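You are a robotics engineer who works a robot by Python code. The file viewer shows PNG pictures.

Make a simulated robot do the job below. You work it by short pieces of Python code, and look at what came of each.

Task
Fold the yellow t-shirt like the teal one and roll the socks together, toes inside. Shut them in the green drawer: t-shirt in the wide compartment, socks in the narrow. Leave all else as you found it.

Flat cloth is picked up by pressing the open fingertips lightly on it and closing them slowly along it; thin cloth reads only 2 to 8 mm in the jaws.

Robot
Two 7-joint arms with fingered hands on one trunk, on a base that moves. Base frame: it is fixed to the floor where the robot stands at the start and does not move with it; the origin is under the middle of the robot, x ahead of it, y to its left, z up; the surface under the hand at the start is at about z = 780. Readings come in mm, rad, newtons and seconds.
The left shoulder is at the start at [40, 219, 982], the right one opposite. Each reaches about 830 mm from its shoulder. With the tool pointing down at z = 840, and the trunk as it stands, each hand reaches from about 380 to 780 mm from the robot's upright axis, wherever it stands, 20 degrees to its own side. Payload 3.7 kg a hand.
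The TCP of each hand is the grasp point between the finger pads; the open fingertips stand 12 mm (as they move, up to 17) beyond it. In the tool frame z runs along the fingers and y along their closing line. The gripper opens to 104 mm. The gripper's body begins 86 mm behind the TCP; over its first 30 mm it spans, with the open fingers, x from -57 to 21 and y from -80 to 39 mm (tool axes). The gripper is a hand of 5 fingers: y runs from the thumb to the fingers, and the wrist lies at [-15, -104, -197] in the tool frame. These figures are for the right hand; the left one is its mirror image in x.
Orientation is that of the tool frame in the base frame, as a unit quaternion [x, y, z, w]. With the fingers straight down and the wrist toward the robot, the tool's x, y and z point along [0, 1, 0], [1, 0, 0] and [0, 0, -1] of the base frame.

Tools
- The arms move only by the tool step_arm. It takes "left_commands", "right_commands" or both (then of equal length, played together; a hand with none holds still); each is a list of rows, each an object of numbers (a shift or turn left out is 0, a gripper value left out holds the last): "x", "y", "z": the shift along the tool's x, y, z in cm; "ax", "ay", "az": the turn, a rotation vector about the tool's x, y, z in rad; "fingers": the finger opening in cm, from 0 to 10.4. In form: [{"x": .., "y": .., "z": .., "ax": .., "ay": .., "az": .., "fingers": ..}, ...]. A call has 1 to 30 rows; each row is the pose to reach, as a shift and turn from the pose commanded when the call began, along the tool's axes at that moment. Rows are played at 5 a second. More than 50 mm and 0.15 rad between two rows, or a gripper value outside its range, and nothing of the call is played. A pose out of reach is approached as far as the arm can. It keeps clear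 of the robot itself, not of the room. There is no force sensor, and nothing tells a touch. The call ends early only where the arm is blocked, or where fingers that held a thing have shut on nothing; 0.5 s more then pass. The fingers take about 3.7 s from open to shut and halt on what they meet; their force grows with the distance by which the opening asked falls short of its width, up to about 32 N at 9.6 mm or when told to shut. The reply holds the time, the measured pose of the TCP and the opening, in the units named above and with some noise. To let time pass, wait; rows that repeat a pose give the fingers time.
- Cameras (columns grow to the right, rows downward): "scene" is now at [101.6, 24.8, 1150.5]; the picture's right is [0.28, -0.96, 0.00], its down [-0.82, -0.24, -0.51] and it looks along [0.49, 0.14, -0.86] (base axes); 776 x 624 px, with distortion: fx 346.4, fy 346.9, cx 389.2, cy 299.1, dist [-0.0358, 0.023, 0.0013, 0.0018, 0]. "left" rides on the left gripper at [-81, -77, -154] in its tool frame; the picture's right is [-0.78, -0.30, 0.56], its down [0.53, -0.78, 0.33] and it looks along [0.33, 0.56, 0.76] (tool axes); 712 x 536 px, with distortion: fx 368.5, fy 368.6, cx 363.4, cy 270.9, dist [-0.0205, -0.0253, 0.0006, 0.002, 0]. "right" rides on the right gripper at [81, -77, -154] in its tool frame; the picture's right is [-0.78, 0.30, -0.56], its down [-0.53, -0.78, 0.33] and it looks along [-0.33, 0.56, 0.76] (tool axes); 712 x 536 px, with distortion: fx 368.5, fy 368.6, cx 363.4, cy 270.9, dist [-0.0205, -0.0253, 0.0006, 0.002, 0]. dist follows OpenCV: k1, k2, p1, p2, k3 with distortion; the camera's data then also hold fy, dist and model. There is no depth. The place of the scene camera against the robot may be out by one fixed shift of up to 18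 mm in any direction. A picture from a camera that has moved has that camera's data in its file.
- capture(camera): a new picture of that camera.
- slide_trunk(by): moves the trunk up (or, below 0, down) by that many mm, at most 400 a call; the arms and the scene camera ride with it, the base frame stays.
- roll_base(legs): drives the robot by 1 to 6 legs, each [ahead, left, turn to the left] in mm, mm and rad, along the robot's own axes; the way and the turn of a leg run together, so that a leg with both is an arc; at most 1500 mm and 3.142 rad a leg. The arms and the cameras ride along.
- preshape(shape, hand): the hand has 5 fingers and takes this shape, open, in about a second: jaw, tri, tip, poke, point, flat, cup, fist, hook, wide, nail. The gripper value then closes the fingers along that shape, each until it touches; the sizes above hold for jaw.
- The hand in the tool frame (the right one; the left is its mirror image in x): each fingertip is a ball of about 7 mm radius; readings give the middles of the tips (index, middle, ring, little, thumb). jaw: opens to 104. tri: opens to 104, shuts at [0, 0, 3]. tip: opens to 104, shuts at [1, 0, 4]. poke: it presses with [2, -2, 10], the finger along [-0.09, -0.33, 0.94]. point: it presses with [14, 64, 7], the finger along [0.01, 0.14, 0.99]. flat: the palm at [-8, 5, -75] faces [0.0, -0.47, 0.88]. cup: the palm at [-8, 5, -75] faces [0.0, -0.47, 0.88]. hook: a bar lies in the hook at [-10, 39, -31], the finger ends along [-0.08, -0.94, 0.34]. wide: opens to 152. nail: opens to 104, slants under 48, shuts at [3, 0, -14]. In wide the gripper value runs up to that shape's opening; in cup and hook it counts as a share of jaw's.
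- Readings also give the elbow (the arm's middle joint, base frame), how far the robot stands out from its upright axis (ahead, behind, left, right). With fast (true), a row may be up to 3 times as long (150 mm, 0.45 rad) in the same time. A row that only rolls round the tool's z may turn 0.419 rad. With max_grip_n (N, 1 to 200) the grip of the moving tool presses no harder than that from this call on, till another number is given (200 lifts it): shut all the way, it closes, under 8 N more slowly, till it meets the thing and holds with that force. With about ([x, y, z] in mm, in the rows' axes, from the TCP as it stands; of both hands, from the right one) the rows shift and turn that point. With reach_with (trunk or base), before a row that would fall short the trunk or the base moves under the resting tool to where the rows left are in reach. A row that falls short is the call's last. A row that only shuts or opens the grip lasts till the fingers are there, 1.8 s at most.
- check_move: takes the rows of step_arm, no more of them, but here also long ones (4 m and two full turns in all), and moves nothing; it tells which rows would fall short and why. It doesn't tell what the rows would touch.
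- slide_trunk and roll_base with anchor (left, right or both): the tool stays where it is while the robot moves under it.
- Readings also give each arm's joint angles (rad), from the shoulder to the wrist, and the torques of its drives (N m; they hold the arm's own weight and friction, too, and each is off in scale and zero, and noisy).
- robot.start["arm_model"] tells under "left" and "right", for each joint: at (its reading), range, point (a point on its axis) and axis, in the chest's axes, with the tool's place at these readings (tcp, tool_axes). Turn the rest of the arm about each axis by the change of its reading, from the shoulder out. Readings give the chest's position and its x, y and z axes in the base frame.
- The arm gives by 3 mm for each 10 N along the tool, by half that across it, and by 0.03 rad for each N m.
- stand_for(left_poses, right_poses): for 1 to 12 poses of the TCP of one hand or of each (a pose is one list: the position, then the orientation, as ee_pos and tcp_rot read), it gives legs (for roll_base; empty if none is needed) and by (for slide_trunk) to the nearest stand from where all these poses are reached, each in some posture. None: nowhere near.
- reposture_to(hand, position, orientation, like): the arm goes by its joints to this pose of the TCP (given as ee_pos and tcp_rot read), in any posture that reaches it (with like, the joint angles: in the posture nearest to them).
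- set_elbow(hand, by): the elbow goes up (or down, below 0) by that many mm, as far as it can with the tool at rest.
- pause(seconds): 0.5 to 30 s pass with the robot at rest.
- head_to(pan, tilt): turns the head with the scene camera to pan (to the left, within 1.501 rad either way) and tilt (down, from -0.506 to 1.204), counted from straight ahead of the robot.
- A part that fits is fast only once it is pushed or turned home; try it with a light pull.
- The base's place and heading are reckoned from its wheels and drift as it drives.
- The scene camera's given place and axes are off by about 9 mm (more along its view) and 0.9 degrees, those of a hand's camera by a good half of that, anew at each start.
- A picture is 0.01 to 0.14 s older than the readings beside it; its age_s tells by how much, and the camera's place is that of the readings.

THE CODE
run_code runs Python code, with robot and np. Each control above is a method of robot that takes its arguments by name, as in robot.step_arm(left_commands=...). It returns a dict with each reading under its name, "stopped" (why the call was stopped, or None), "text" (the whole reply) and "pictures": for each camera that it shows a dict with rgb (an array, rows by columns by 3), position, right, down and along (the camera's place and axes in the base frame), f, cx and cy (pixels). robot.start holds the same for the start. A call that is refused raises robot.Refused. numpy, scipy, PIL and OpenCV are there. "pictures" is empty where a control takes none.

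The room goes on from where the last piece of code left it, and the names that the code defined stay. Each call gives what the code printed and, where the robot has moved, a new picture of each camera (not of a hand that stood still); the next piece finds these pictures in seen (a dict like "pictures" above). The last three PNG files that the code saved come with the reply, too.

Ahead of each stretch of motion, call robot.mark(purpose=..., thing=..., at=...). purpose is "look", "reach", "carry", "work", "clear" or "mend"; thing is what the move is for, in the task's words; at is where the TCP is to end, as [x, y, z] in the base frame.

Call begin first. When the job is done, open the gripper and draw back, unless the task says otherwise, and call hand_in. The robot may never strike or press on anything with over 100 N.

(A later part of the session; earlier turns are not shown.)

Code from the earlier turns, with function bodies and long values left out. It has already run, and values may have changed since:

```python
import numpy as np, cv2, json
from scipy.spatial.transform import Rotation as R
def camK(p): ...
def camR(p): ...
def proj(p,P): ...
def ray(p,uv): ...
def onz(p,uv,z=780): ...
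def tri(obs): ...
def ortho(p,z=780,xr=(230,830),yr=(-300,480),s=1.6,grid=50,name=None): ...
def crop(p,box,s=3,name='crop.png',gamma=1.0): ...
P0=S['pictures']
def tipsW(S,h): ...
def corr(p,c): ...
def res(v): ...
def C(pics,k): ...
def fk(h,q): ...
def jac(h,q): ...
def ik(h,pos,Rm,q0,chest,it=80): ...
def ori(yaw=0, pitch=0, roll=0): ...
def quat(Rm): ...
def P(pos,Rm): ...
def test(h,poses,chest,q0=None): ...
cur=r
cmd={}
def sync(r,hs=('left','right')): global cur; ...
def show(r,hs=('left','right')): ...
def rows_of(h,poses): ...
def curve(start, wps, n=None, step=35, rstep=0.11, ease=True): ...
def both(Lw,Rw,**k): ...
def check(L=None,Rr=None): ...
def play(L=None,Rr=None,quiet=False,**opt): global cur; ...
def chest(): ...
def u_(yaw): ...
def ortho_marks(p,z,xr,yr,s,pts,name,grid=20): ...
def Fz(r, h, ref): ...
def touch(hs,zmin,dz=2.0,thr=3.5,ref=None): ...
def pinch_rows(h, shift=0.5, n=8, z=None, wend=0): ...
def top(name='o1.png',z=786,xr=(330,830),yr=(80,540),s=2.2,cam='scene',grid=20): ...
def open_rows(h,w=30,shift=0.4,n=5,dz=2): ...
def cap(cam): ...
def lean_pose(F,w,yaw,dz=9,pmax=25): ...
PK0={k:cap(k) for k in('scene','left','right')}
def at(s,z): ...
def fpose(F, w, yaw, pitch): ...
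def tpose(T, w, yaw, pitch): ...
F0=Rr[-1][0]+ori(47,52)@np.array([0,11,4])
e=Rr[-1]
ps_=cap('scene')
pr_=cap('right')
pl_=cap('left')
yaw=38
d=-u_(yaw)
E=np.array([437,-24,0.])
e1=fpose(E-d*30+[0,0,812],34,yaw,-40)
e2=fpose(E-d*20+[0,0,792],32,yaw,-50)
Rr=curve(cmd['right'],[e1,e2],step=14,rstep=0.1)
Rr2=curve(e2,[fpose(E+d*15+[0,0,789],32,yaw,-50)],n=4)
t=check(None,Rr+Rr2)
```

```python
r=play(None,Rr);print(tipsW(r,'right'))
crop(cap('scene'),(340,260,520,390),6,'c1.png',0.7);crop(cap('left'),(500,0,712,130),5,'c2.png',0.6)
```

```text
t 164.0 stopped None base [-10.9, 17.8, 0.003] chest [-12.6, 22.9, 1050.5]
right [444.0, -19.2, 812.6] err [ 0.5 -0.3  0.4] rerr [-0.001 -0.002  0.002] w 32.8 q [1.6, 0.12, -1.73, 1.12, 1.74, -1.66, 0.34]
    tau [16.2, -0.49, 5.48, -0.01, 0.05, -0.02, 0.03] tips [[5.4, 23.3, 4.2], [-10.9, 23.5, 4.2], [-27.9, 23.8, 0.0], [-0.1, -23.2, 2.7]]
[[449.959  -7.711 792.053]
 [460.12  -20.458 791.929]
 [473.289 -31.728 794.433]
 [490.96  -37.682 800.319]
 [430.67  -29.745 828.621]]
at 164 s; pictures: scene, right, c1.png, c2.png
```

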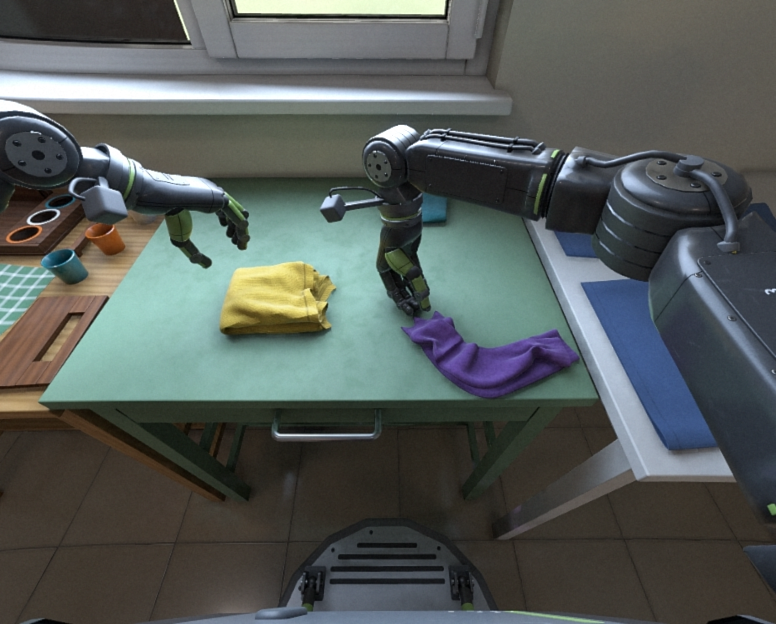

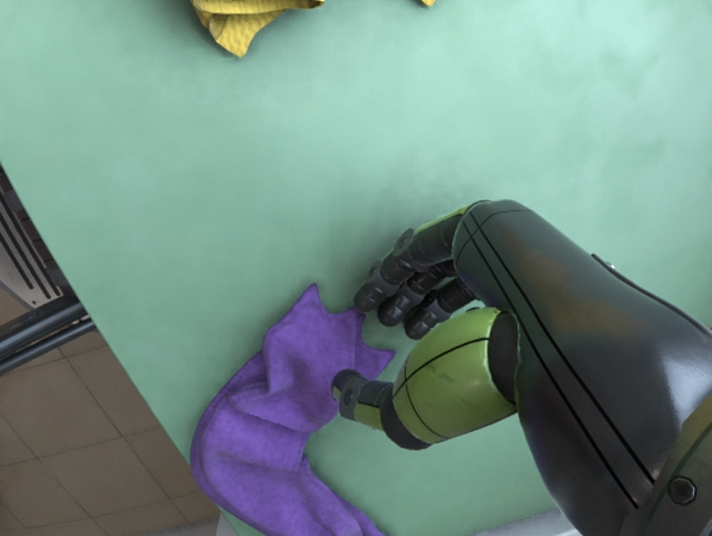

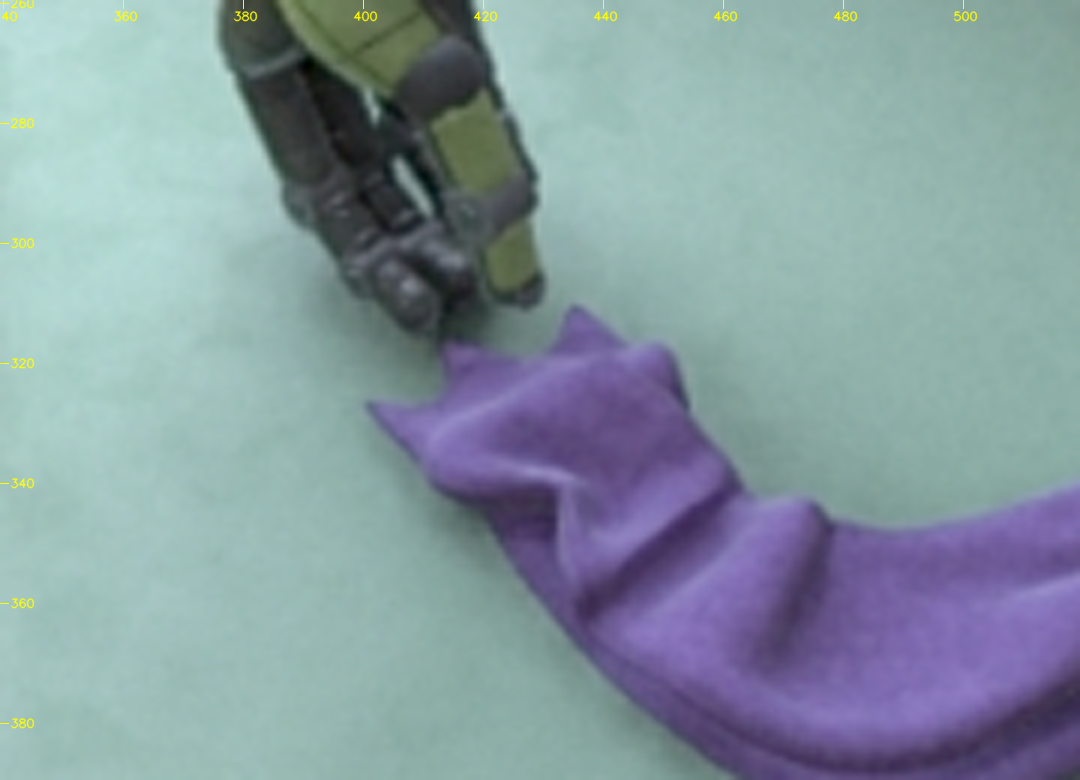

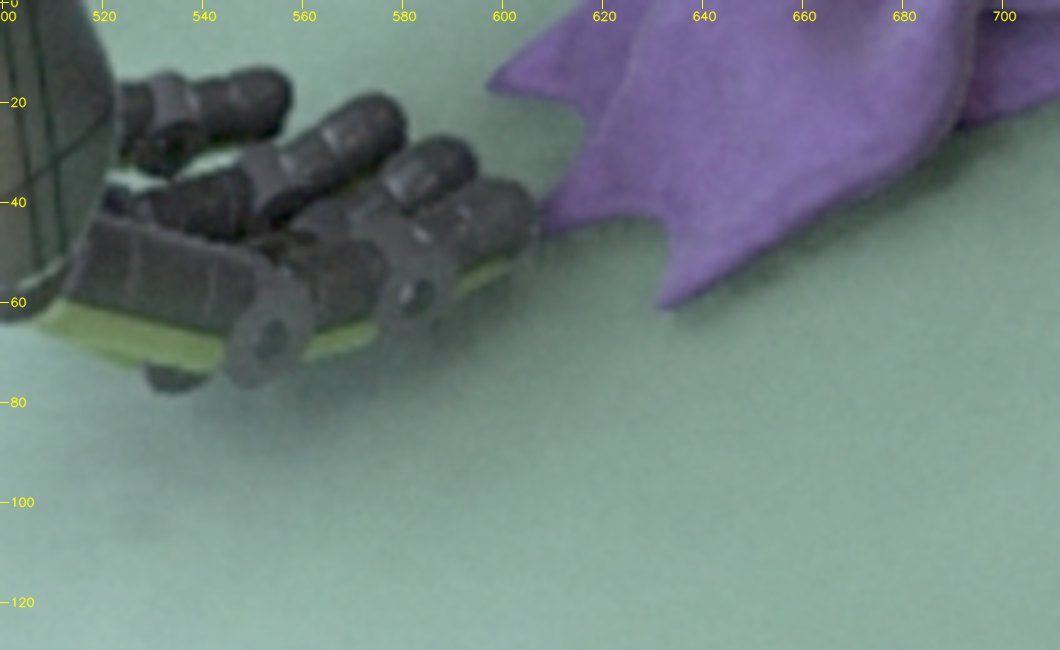

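```python
ref=cur
Rr=curve(cmd['right'],[fpose(E-d*19+[0,0,788],32,yaw,-48)],n=2)
r=play(None,Rr);print(Fz(r,'right',ref),tipsW(r,'right')[:3])
zf=788 if tipsW(r,'right')[0,2]>788.8 else 787
Rr=curve(cmd['right'],[fpose(E+d*12+[0,0,zf],32,yaw,-48)],n=6)
r=play(None,Rr);print(Fz(r,'right',ref),tipsW(r,'right')[:3])
crop(cap('right'),(220,230,470,480),4,'c1.png',0.7);crop(cap('left'),(500,0,712,130),5,'c2.png',0.6)
```

```text
t 164.9 stopped None base [-10.9, 17.8, 0.003] chest [-13.0, 23.2, 1049.5]
right [443.3, -20.1, 809.4] err [ 1.1 -0.2  1.6] rerr [ 0.002  0.001 -0.   ] w 32.4 q [1.61, 0.15, -1.75, 1.18, 1.75, -1.6, 0.35]
    tau [14.21, -0.43, 4.97, -0.33, 0.04, -0.03, -0.01] tips [[5.4, 23.3, 4.2], [-11.2, 21.0, 3.8], [-27.9, 23.8, 0.0], [-0.5, -24.3, 2.6]]
[0.1 0.  4. ] [[449.78   -8.136 789.287]
 [459.024 -21.984 791.231]
 [473.007 -32.253 791.662]]
t 166.6 stopped None base [-10.9, 17.8, 0.003] chest [-13.2, 23.3, 1049.5]
right [419.7, -38.5, 809.9] err [1.9 0.5 2.1] rerr [ 0.006 -0.005  0.002] w 33.2 q [1.62, 0.25, -1.75, 1.36, 1.74, -1.58, 0.43]
    tau [12.39, -0.37, 3.79, -0.2, 0.16, -0.42, -0.03] tips [[5.4, 23.3, 4.2], [-13.0, 22.6, 3.9], [-27.9, 23.8, 0.0], [-0.5, -24.3, 2.6]]
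[1.7 1.1 7.5] [[426.285 -26.426 789.886]
 [437.445 -41.059 790.573]
 [449.544 -50.509 792.295]]
at 167 s; pictures: scene, right, c1.png, c2.png
```

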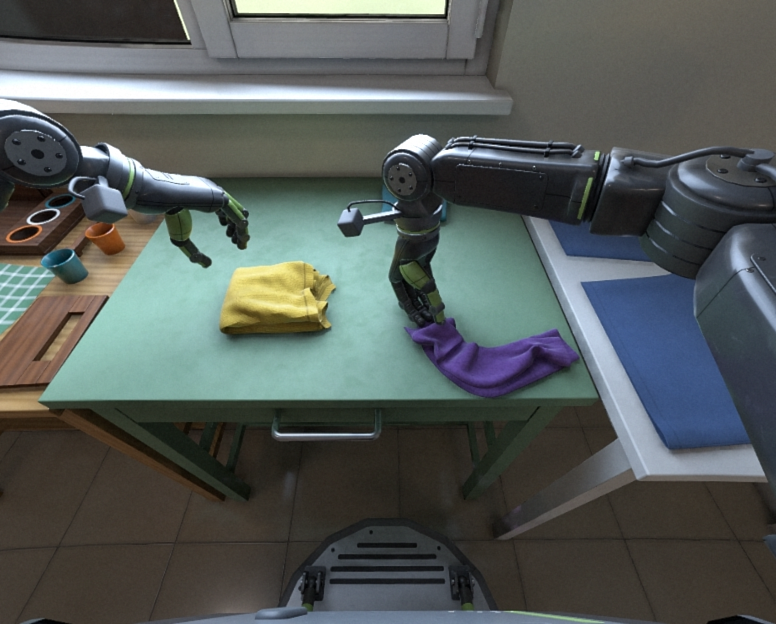

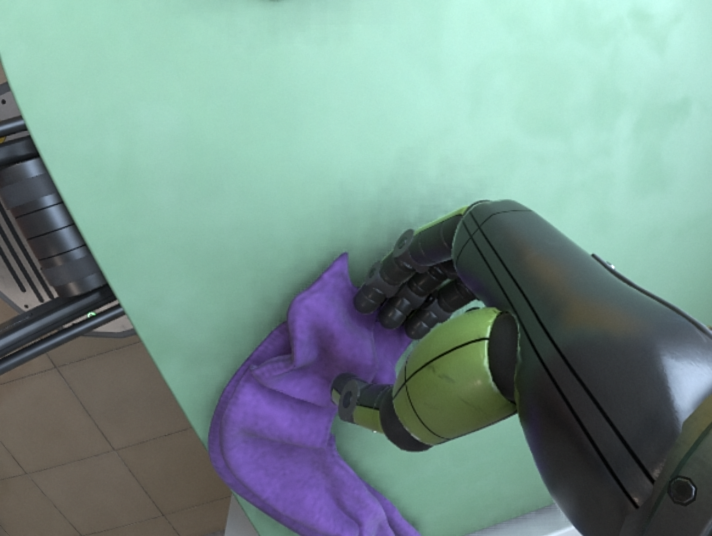

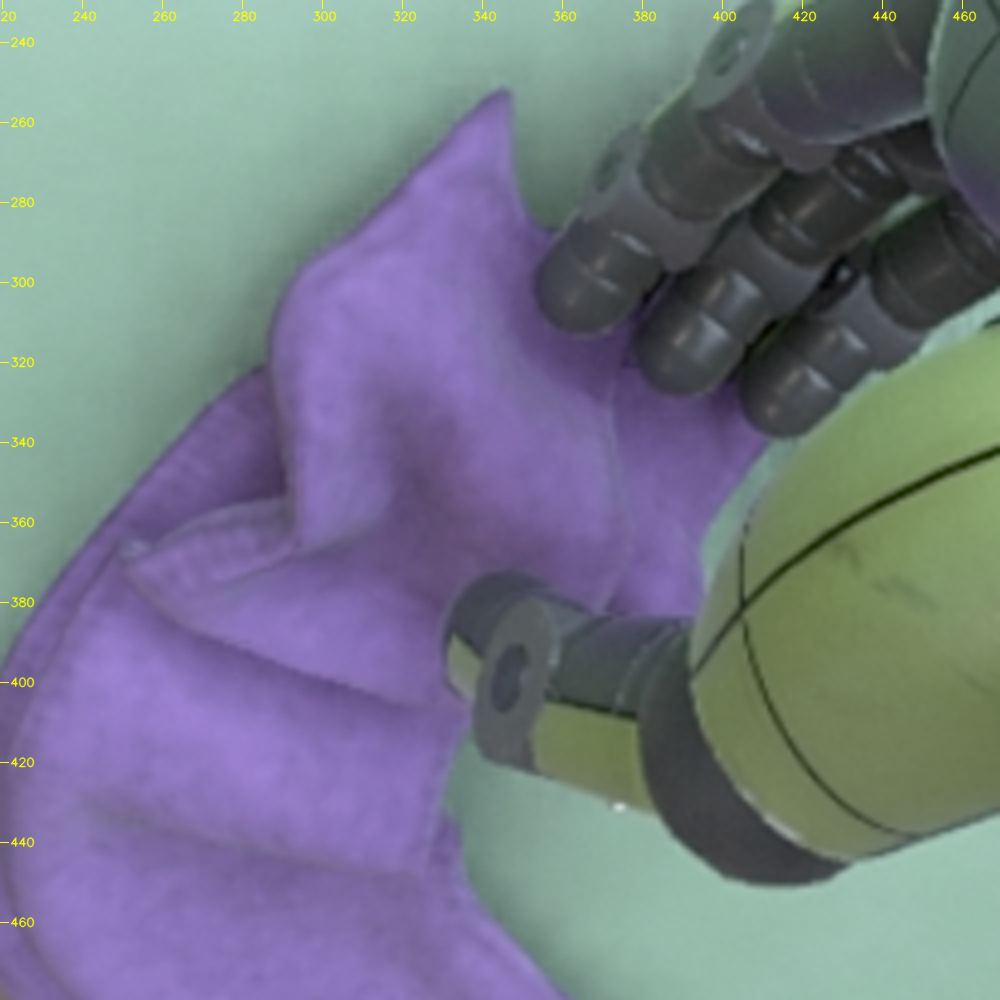

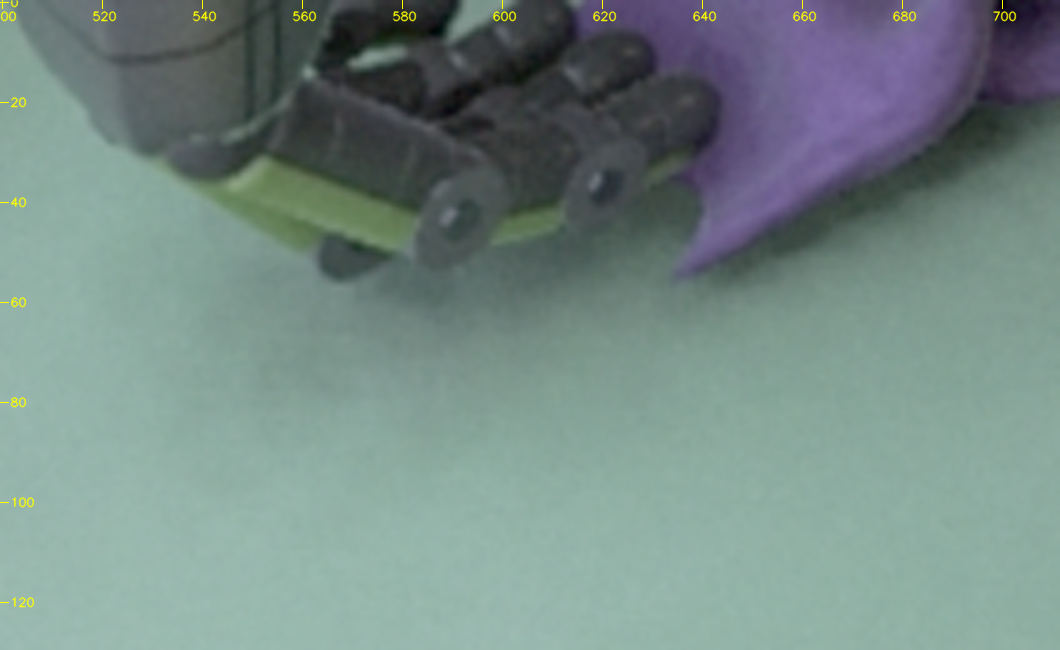

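```python
robot.mark(purpose='work',thing='socks: pinch toes',at=[408,-45,793])
F0=np.array([430,-30,790.])
Rr=curve(cmd['right'],[fpose(F0+[0,0,1],30,yaw,-25),fpose(F0+[0,0,-1],28,yaw,-2)],step=10,rstep=0.11)
Rr=[(p,Rm@R.from_rotvec([0,0,0]).as_matrix(),w) for p,Rm,w in Rr]
r=play(None,Rr);print(Fz(r,'right',cur),tipsW(r,'right'))
ortho_marks(cap('right'),787,(330,490),(-110,50),4.5,tipsW(r,'right'), 'o1.png');
```

```text
t 168.9 stopped None base [-10.9, 17.8, 0.003] chest [-13.4, 21.7, 1052.4]
right [413.7, -44.2, 794.7] err [ 0.1 -1.4  1. ] rerr [-0.002 -0.003 -0.004] w 26.0 q [1.53, 0.74, -1.73, 2.12, 0.97, -1.0, 0.9]
    tau [11.15, -1.19, 6.22, 0.27, -0.26, 0.51, -0.08] tips [[5.7, 17.7, 3.4], [-11.7, 18.9, 3.3], [-27.7, 16.9, -0.2], [0.9, -13.0, 1.1]]
[0. 0. 0.] [[424.102 -28.936 790.681]
 [435.716 -41.948 790.798]
 [444.029 -55.734 794.417]
 [455.408 -66.474 806.493]
 [402.854 -51.476 794.04 ]]
at 169 s; pictures: scene, right, o1.png
```

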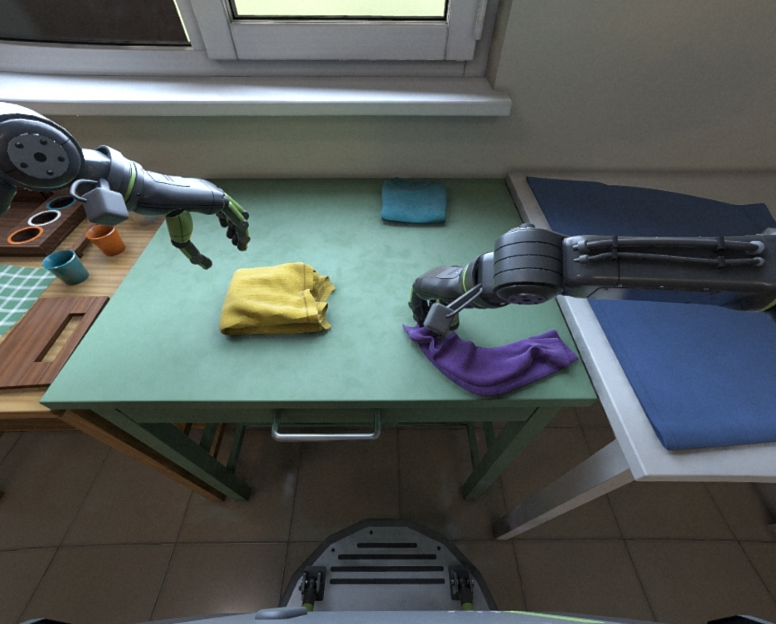

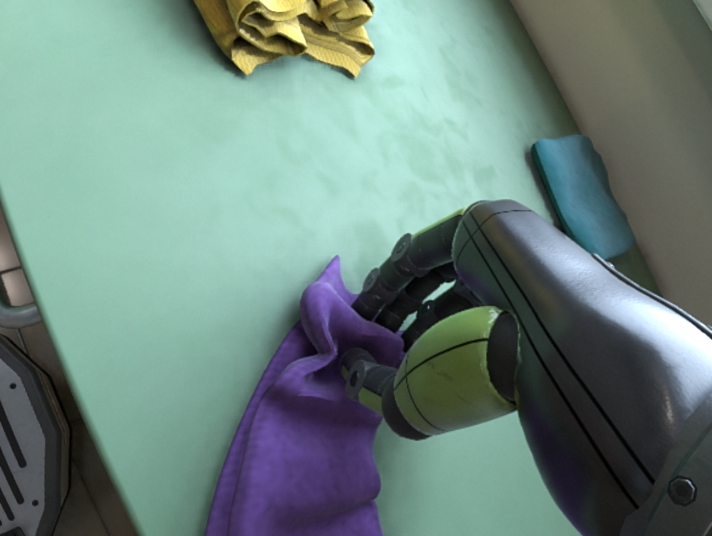

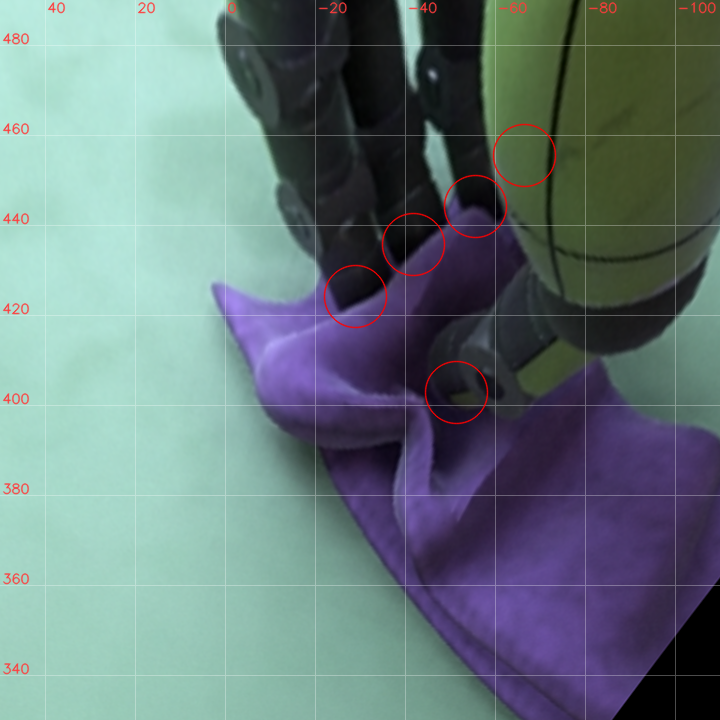

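```python
p=cmd['right'][0].copy();p[2]=791
Rr=[(p,ori(yaw,3),26)]+[(p+d*0.5*i,ori(yaw,3+i*0.6),max(0,26-5*i)) for i in range(1,7)];Rr+=[Rr[-1]]*2
r=play(None,Rr,max_grip_n=14)
if r['right_width']>4:
    robot.mark(purpose='mend',thing='socks: draw back from the edge',at=[478,22,805])
    Rr=curve(cmd['right'],[((420,-38,803),ori(40,0),0),((450,-6,806),ori(46,-8),0),((478,24,806),ori(52,-10),0)],step=14)
    r=play(None,Rr)
top('o2.png',z=788,xr=(280,560),yr=(-280,140),s=2.8);
```

```text
t 171.2 stopped None base [-10.9, 17.8, 0.003] chest [-13.7, 21.9, 1052.4]
right [411.8, -44.5, 793.6] err [0.6 0.2 2.6] rerr [ 0.003 -0.001 -0.001] w 11.2 q [1.45, 0.83, -1.72, 2.21, 0.74, -0.92, 1.0]
    tau [9.16, -0.26, 4.0, 1.25, 0.05, 0.14, -0.06] tips [[6.4, 13.3, 3.8], [-11.1, 14.0, 4.0], [-27.9, 8.9, -0.5], [0.6, -3.9, 0.3]]
t 173.5 stopped None base [-10.9, 17.8, 0.003] chest [-12.7, 22.8, 1050.7]
right [478.3, 23.8, 806.4] err [ 0.3 -0.2  0.4] rerr [-0.006 -0.001  0.001] w 9.2 q [1.6, 0.41, -1.71, 1.62, 1.42, -1.0, 0.36]
    tau [14.41, -0.52, 7.17, -0.13, -0.05, 0.78, -0.02] tips [[6.3, 11.4, 3.8], [-10.7, 11.9, 3.1], [-28.0, 7.3, -0.6], [0.8, -5.2, 1.5]]
at 174 s; pictures: scene, right, o2.png
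```

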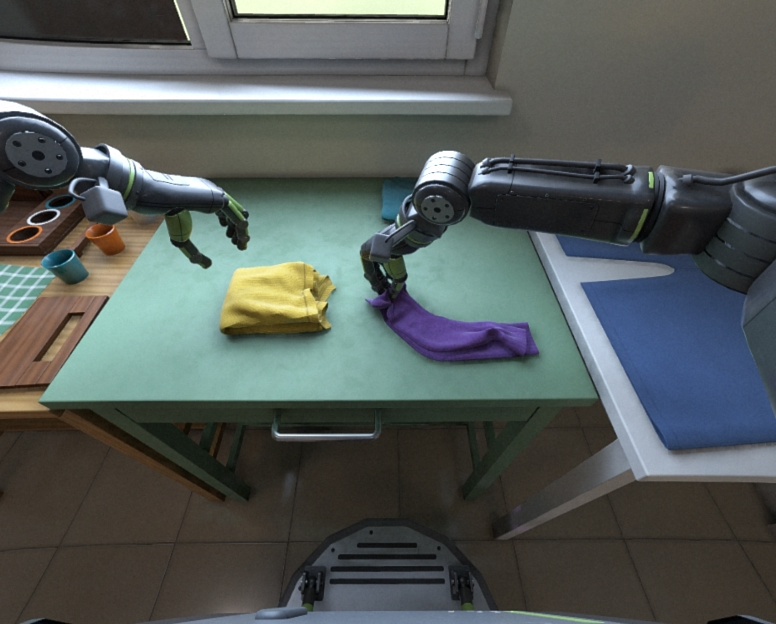

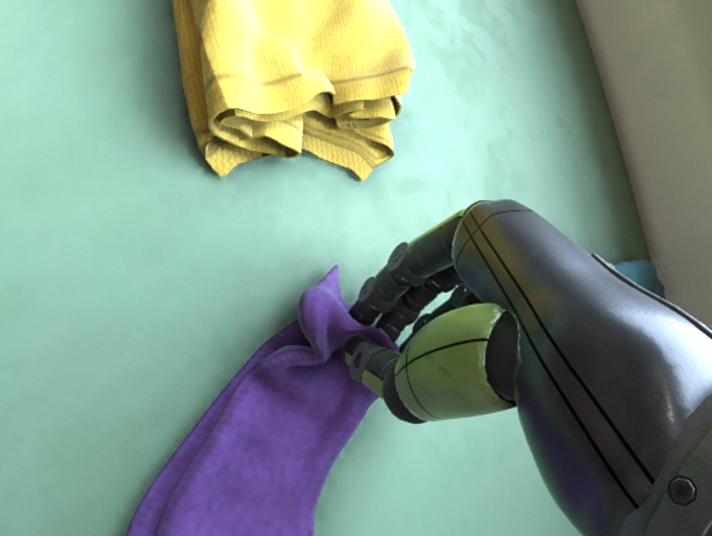

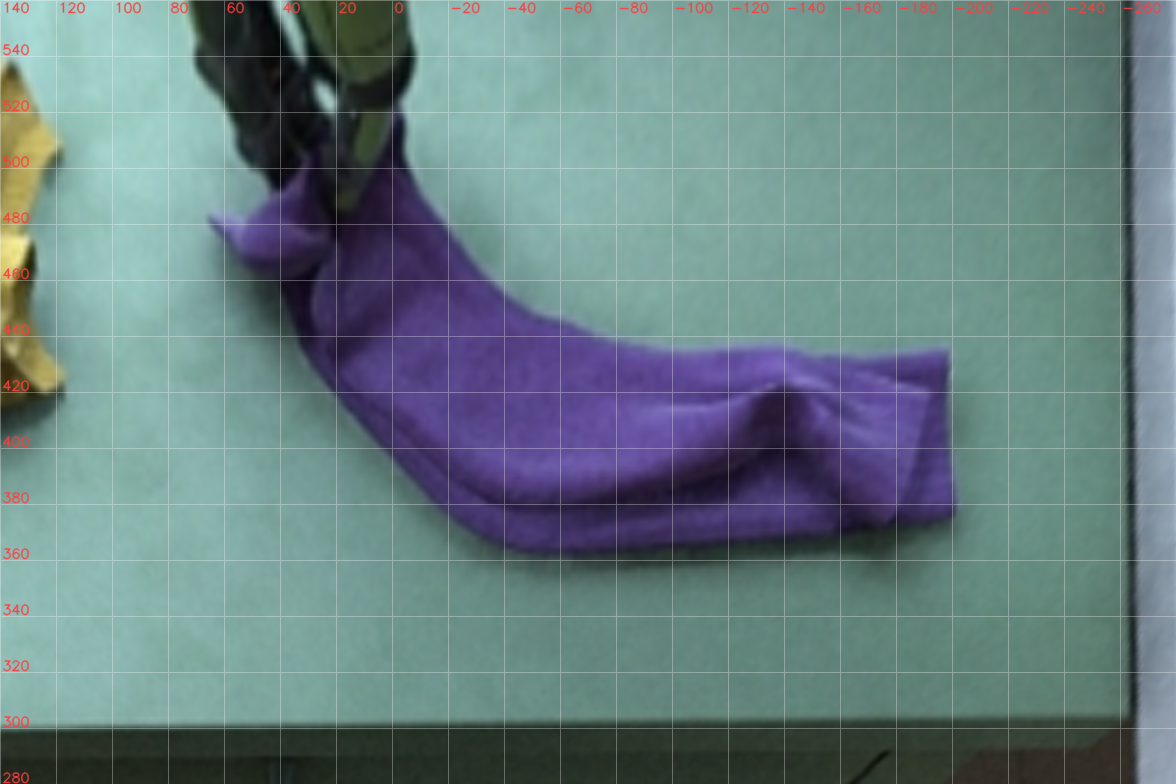

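```python
robot.mark(purpose='work',thing='socks: roll from the toes',at=[451,-2,806])
r=robot.preshape(shape='poke',hand='left');cur=r;print(r['left_fingertips'],r['left_width'])
cmd['left'][2]=r['left_width']
PT=np.array(r['left_fingertips'][0])
def ppose(tip,yaw,pitch,roll=0):
    Rm=ori(yaw,pitch,roll);return (np.array(tip,float)-Rm@PT,Rm,cmd['left'][2])
yaw=44;d=-u_(yaw);ax=u_(yaw+90);p0=cmd['right'][0].copy()
Rw=[(at(2,824),ori(49,8),0),(at(16,834),ori(46,32),0),(at(34,822),ori(44,49),0),(at(40,807),ori(44,52),0)]
hold=np.array(at(32,806))+ax*25
Lw=[ppose((450,150,890),-42,28),ppose(hold+ax*35+[0,0,45],-40,46)]
L,Rr=both(Lw,Rw,step=14,rstep=0.1)
print(len(L),hold);t=check(L,Rr)
```

```text
[[-1.9, 4.4, 3.6], [8.2, -3.3, -41.4], [25.0, -7.1, -50.6], [38.2, -8.3, -55.3], [-10.9, 0.9, -38.3]] 0.0
21 [437.615  19.754 806.   ]
every row is in reach
left fingertips at the last pose, as now bent (base frame): [[414.0, 44.0, 850.0], [391.0, 78.0, 875.0], [394.0, 96.0, 879.0], [399.0, 109.0, 882.0], [383.0, 59.0, 876.0]]
right fingertips at the last pose, as now bent (base frame): [[453.0, 7.0, 814.0], [464.0, -5.0, 815.0], [472.0, -21.0, 813.0], [476.0, -38.0, 822.0], [447.0, -5.0, 803.0]]
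at 175 s; pictures: scene, left
```

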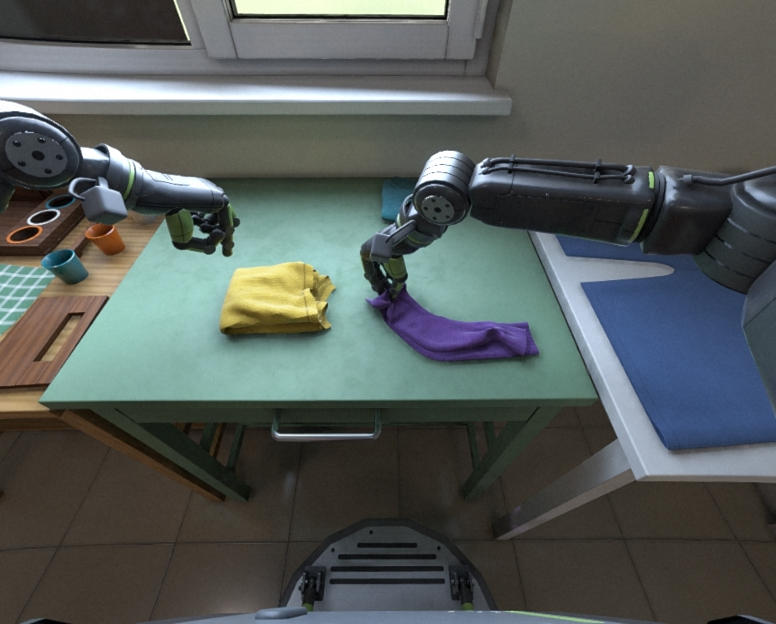

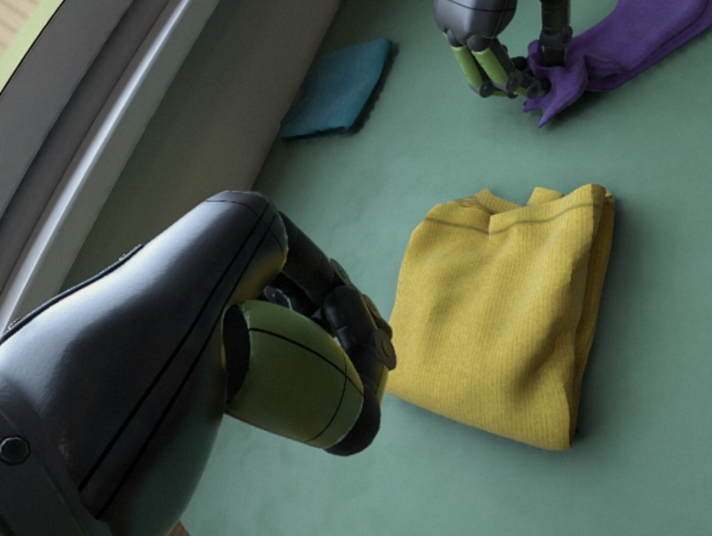

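```python
r=play(L,Rr)
def views(box=(330,250,510,380)):
    crop(cap('scene'),box,6,'c1.png',0.7);crop(cap('left'),(280,180,600,450),3.3,'c2.png',0.55);crop(cap('right'),(220,220,480,480),3.5,'c3.png',0.55)
views()
```

```text
STOPPED time: 180.2
left_ee_pos: [409.4, 49.7, 849.6]
left_tcp_rot: [0.834, 0.388, 0.164, 0.356]
left_width: 0.0
left_shape: poke
left_fingertips: [[-2.5, 0.2, 3.0], [9.1, -4.8, -47.3], [24.8, -6.7, -56.8], [36.9, -7.7, -62.5], [-5.7, -3.5, -40.6]]
left_joint angles: [0.534, 0.845, -1.014, 2.349, -0.141, -0.623, 1.03]
left_joint torques: [8.56, 4.54, 7.31, 4.96, -0.44, 0.69, 0.21]
left_elbow: [146.1, 467.0, 864.2]
right_ee_pos: [452.4, -7.8, 813.0]
right_tcp_rot: [0.352, 0.827, 0.401, 0.18]
right_width: 8.8
right_shape: jaw
right_fingertips: [[6.3, 11.4, 3.8], [-10.7, 11.9, 3.1], [-28.0, 7.3, -0.6], [-42.9, 8.8, -11.4], [0.8, -5.2, 1.5]]
right_joint angles: [0.454, 0.801, -0.963, 2.089, -0.463, -0.279, 1.26]
right_joint torques: [6.88, 2.83, 4.81, 4.1, -0.27, 0.37, -0.04]
right_elbow: [139.0, -414.1, 846.0]
left joints allow a turn about the tool's z of: [3.84, -1.571]
right joints allow a turn about the tool's z of: [1.92, -4.887]
trunk travel left (down, up): [-288.0, 183.0]
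robot x, y, heading: [-11.2, 18.0, 0.003]
stands out: [510.0, 400.0, 520.0, 510.0]
chest position: [-14.8, 22.4, 1049.8]
chest axes: [[1.0, 0.0035, -0.0003], [-0.0035, 1.0, -0.0008], [0.0003, 0.0008, 1.0]]
head pan, tilt: [0.002, 0.85]
stopped in row 21 (right hand): the arm was blocked; the commanded pose is now the measured one
t 180.2 stopped stopped in row 21 (right hand): the arm was blocked; the commanded pose is now the measured one base [-11.2, 18.0, 0.003] chest [-14.8, 22.4, 1049.8]
left [409.4, 49.7, 849.6] err [-0.8 -0.3 -0.7] rerr [-0.004 -0.    -0.003] w 0.0 q [0.53, 0.84, -1.01, 2.35, -0.14, -0.62, 1.03]
    tau [8.56, 4.54, 7.31, 4.96, -0.44, 0.69, 0.21] tips [[-2.5, 0.2, 3.0], [9.1, -4.8, -47.3], [24.8, -6.7, -56.8], [-5.7, -3.5, -40.6]]
right [452.4, -7.8, 813.0] err [ 3.2 -4.   6. ] rerr [-0.01  -0.012 -0.009] w 8.8 q [0.45, 0.8, -0.96, 2.09, -0.46, -0.28, 1.26]
    tau [6.88, 2.83, 4.81, 4.1, -0.27, 0.37, -0.04] tips [[6.3, 11.4, 3.8], [-10.7, 11.9, 3.1], [-28.0, 7.3, -0.6], [0.8, -5.2, 1.5]]
at 180 s; pictures: scene, right, left, c1.png, c2.png, c3.png
```

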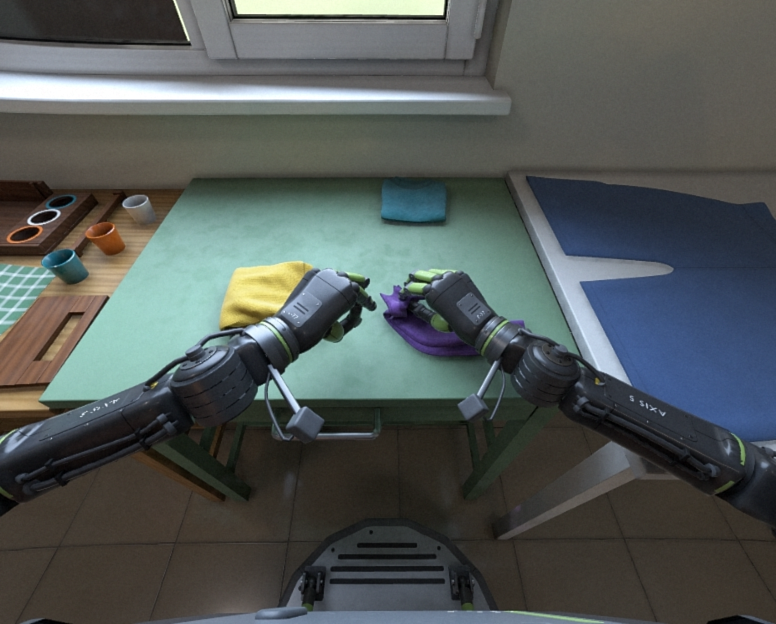

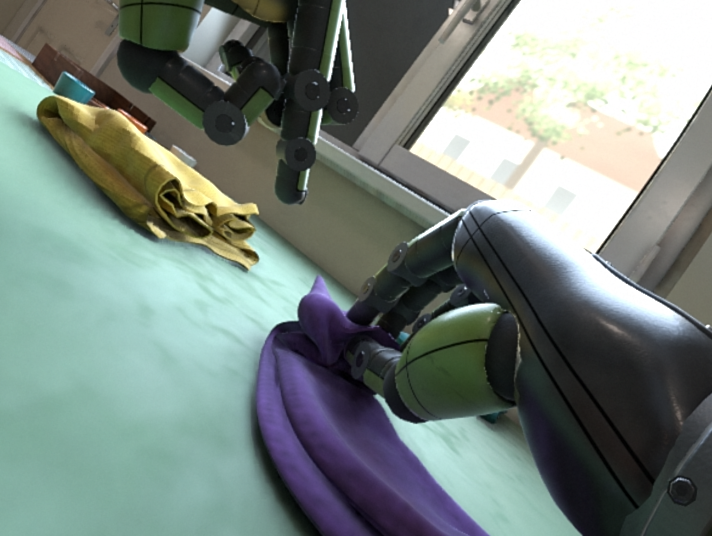

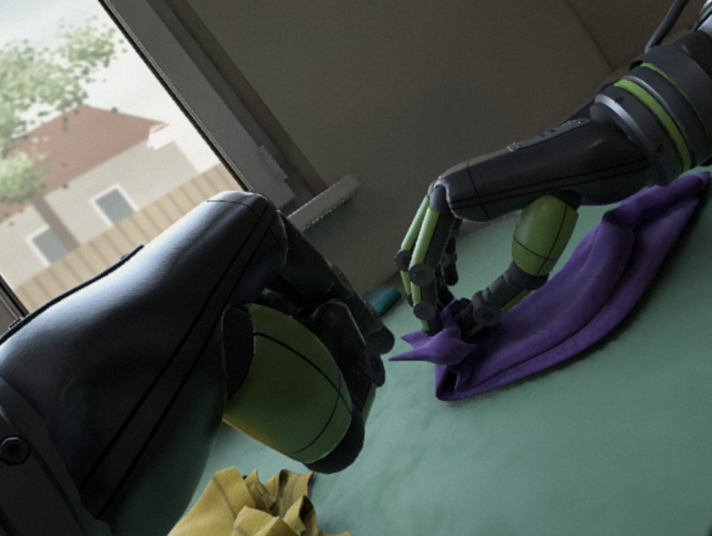

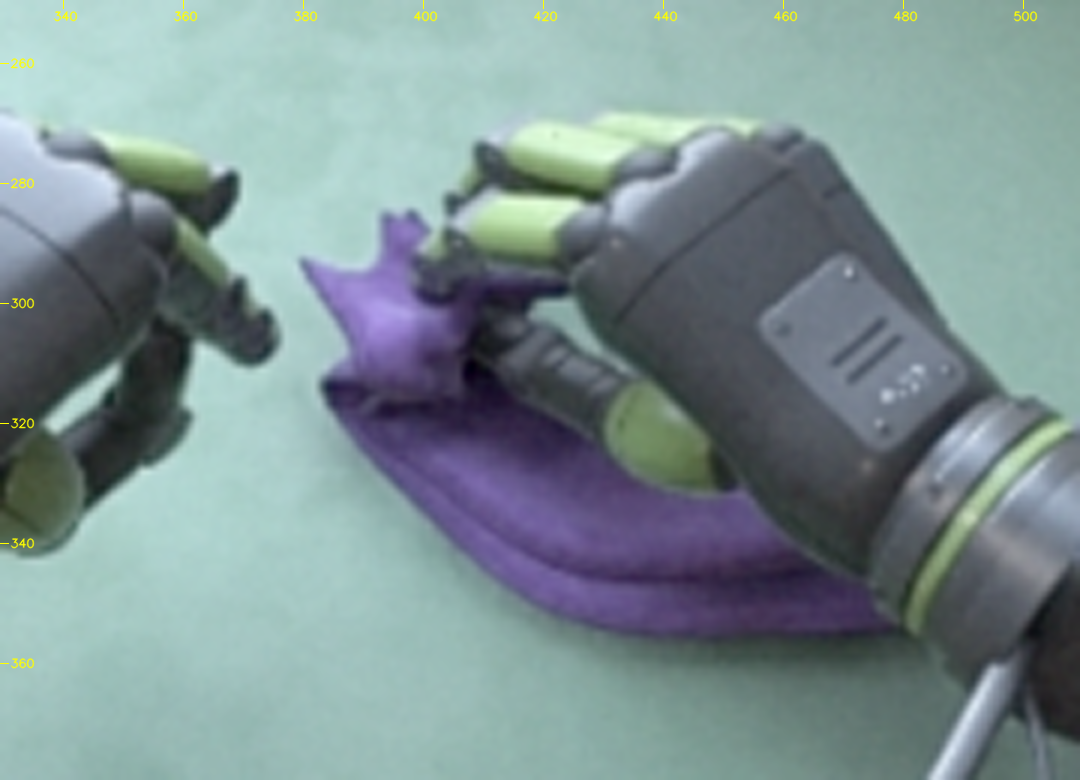

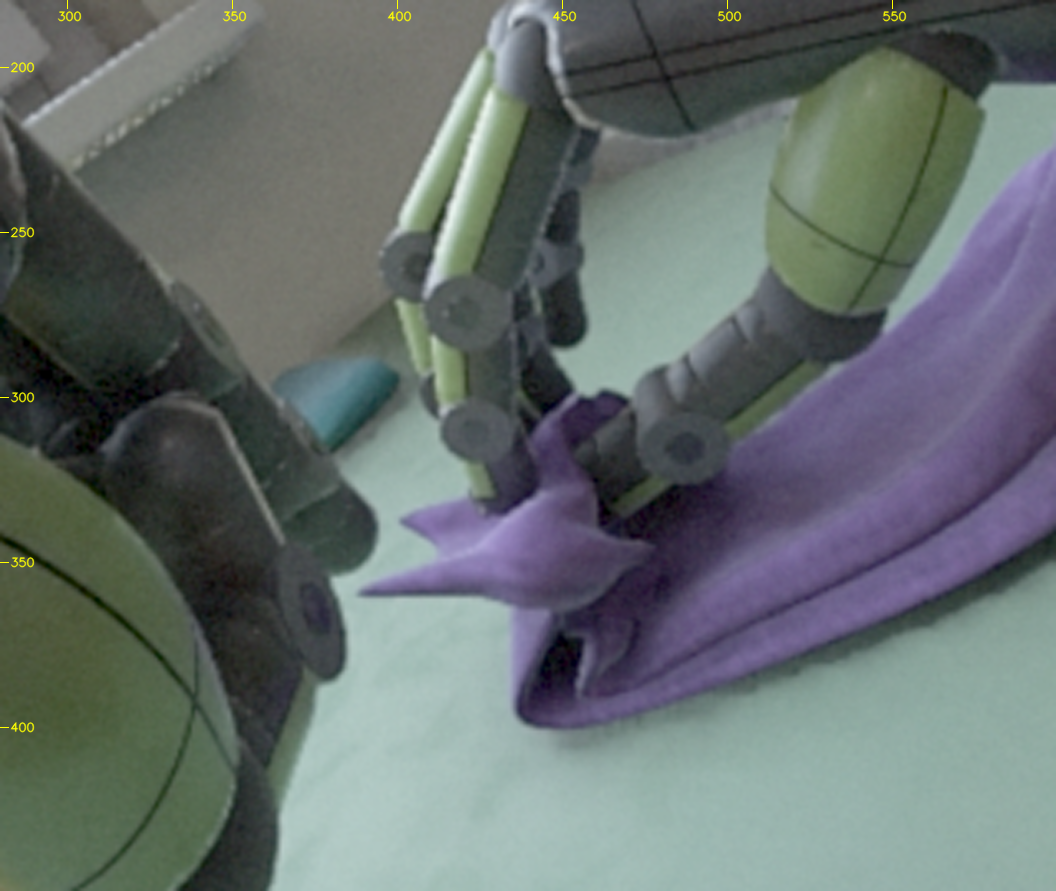

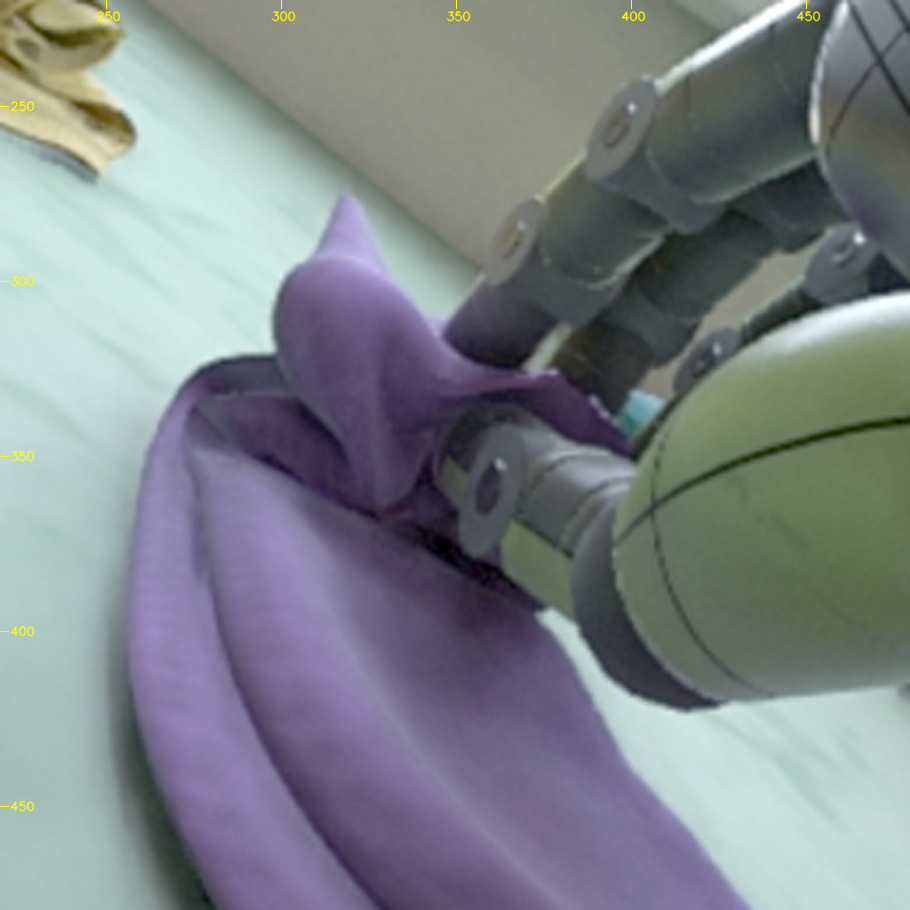

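```python
sync(r);cmd['left'][2]=0;cmd['right'][2]=0
crop(PK0['scene'],(600,300,776,520),4,'c1.png',1.0)
ps_=cap('scene')
print(tri([(C(P0,'scene'),(723,479)),(ps_,(637,479))]))
print(tri([(PK0['scene'],(676,282)),(ps_,(580,282))]),tri([(PK0['scene'],(577,172)),(ps_,(507,172))]))
print(fk('right',r['right_joint angles'])[2]+chest())
```

```text
(array([ 198.8, -269.8,  787.6]), [2.0, 2.0])
(array([ 515.9, -313.1,  795.8]), [0.3, 0.3]) (array([ 876.3, -263. ,  805.6]), [0.2, 0.2])
[[  24.    -129.4   1050.3  ]
 [  23.986 -197.9   1050.207]
 [  53.081 -266.12   990.631]
 [ 136.481 -413.986  846.1  ]
 [ 198.097 -340.91   838.963]
 [ 301.364 -171.279  852.67 ]
 [ 341.338 -133.625  852.024]]
at 180 s; pictures: c1.png
```

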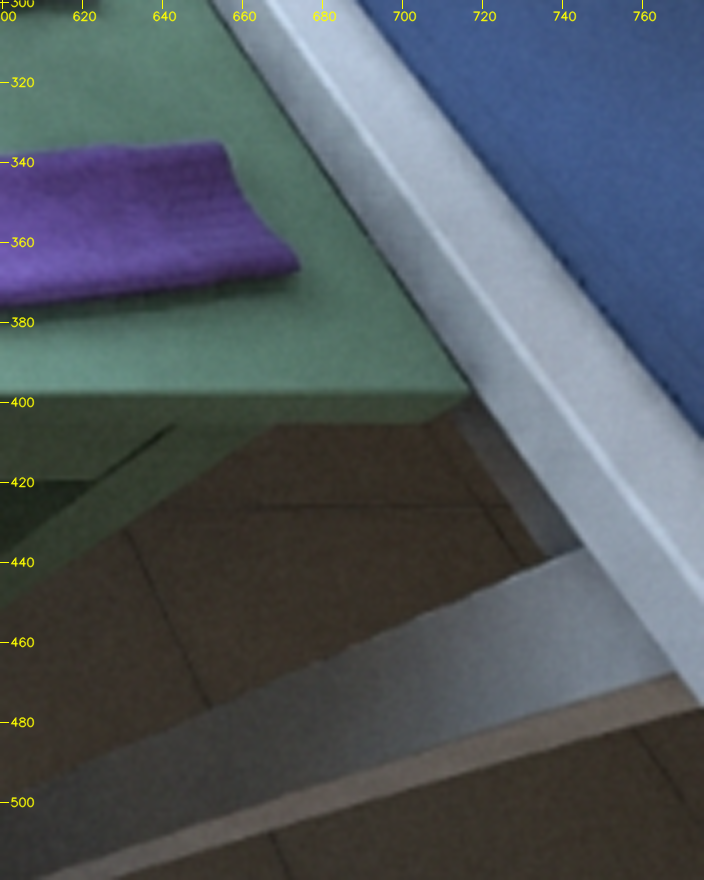

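```python
robot.mark(purpose='mend',thing='socks: lift elbow clear of the grey table',at=r['right_ee_pos'])
r=robot.slide_trunk(by=90,anchor='both');sync(r);show(r);print(r['right_elbow'],r['left_elbow'])
print(fk('right',r['right_joint angles'])[2]+chest())
pl_=cap('left');pr_=cap('right');ps_=cap('scene')
views((330,270,510,400))
```

```text
t 182.4 stopped None base [-10.9, 17.8, 0.003] chest [-14.2, 21.4, 1138.3]
left [409.7, 48.6, 849.2] err [0. 0. 0.] rerr [0. 0. 0.] w 0.0 q [0.26, 0.75, -0.94, 2.14, -0.44, -0.39, 1.1]
    tau [7.73, 4.61, 5.79, 6.46, -0.24, 0.45, 0.12] tips [[-2.5, 0.2, 3.0], [9.1, -4.8, -47.3], [24.8, -6.7, -56.8], [-5.7, -3.5, -40.6]]
right [452.3, -7.9, 812.4] err [0. 0. 0.] rerr [0. 0. 0.] w 8.8 q [0.15, 0.59, -0.72, 1.85, -0.66, 0.0, 1.18]
    tau [6.91, 2.07, 3.57, 6.08, 0.12, 0.47, 0.05] tips [[6.3, 11.4, 3.8], [-10.7, 11.9, 3.1], [-28.0, 7.3, -0.6], [0.8, -5.2, 1.5]]
[82.1, -363.0, 873.0] [96.8, 446.1, 907.9]
[[  24.6   -130.4   1138.8  ]
 [  24.583 -198.9   1138.712]
 [  36.484 -251.554 1060.381]
 [  80.258 -363.514  872.61 ]
 [ 155.6   -307.171  854.261]
 [ 301.089 -171.329  851.751]
 [ 341.17  -133.789  851.127]]
at 182 s; pictures: scene, c1.png, c2.png, c3.png
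```

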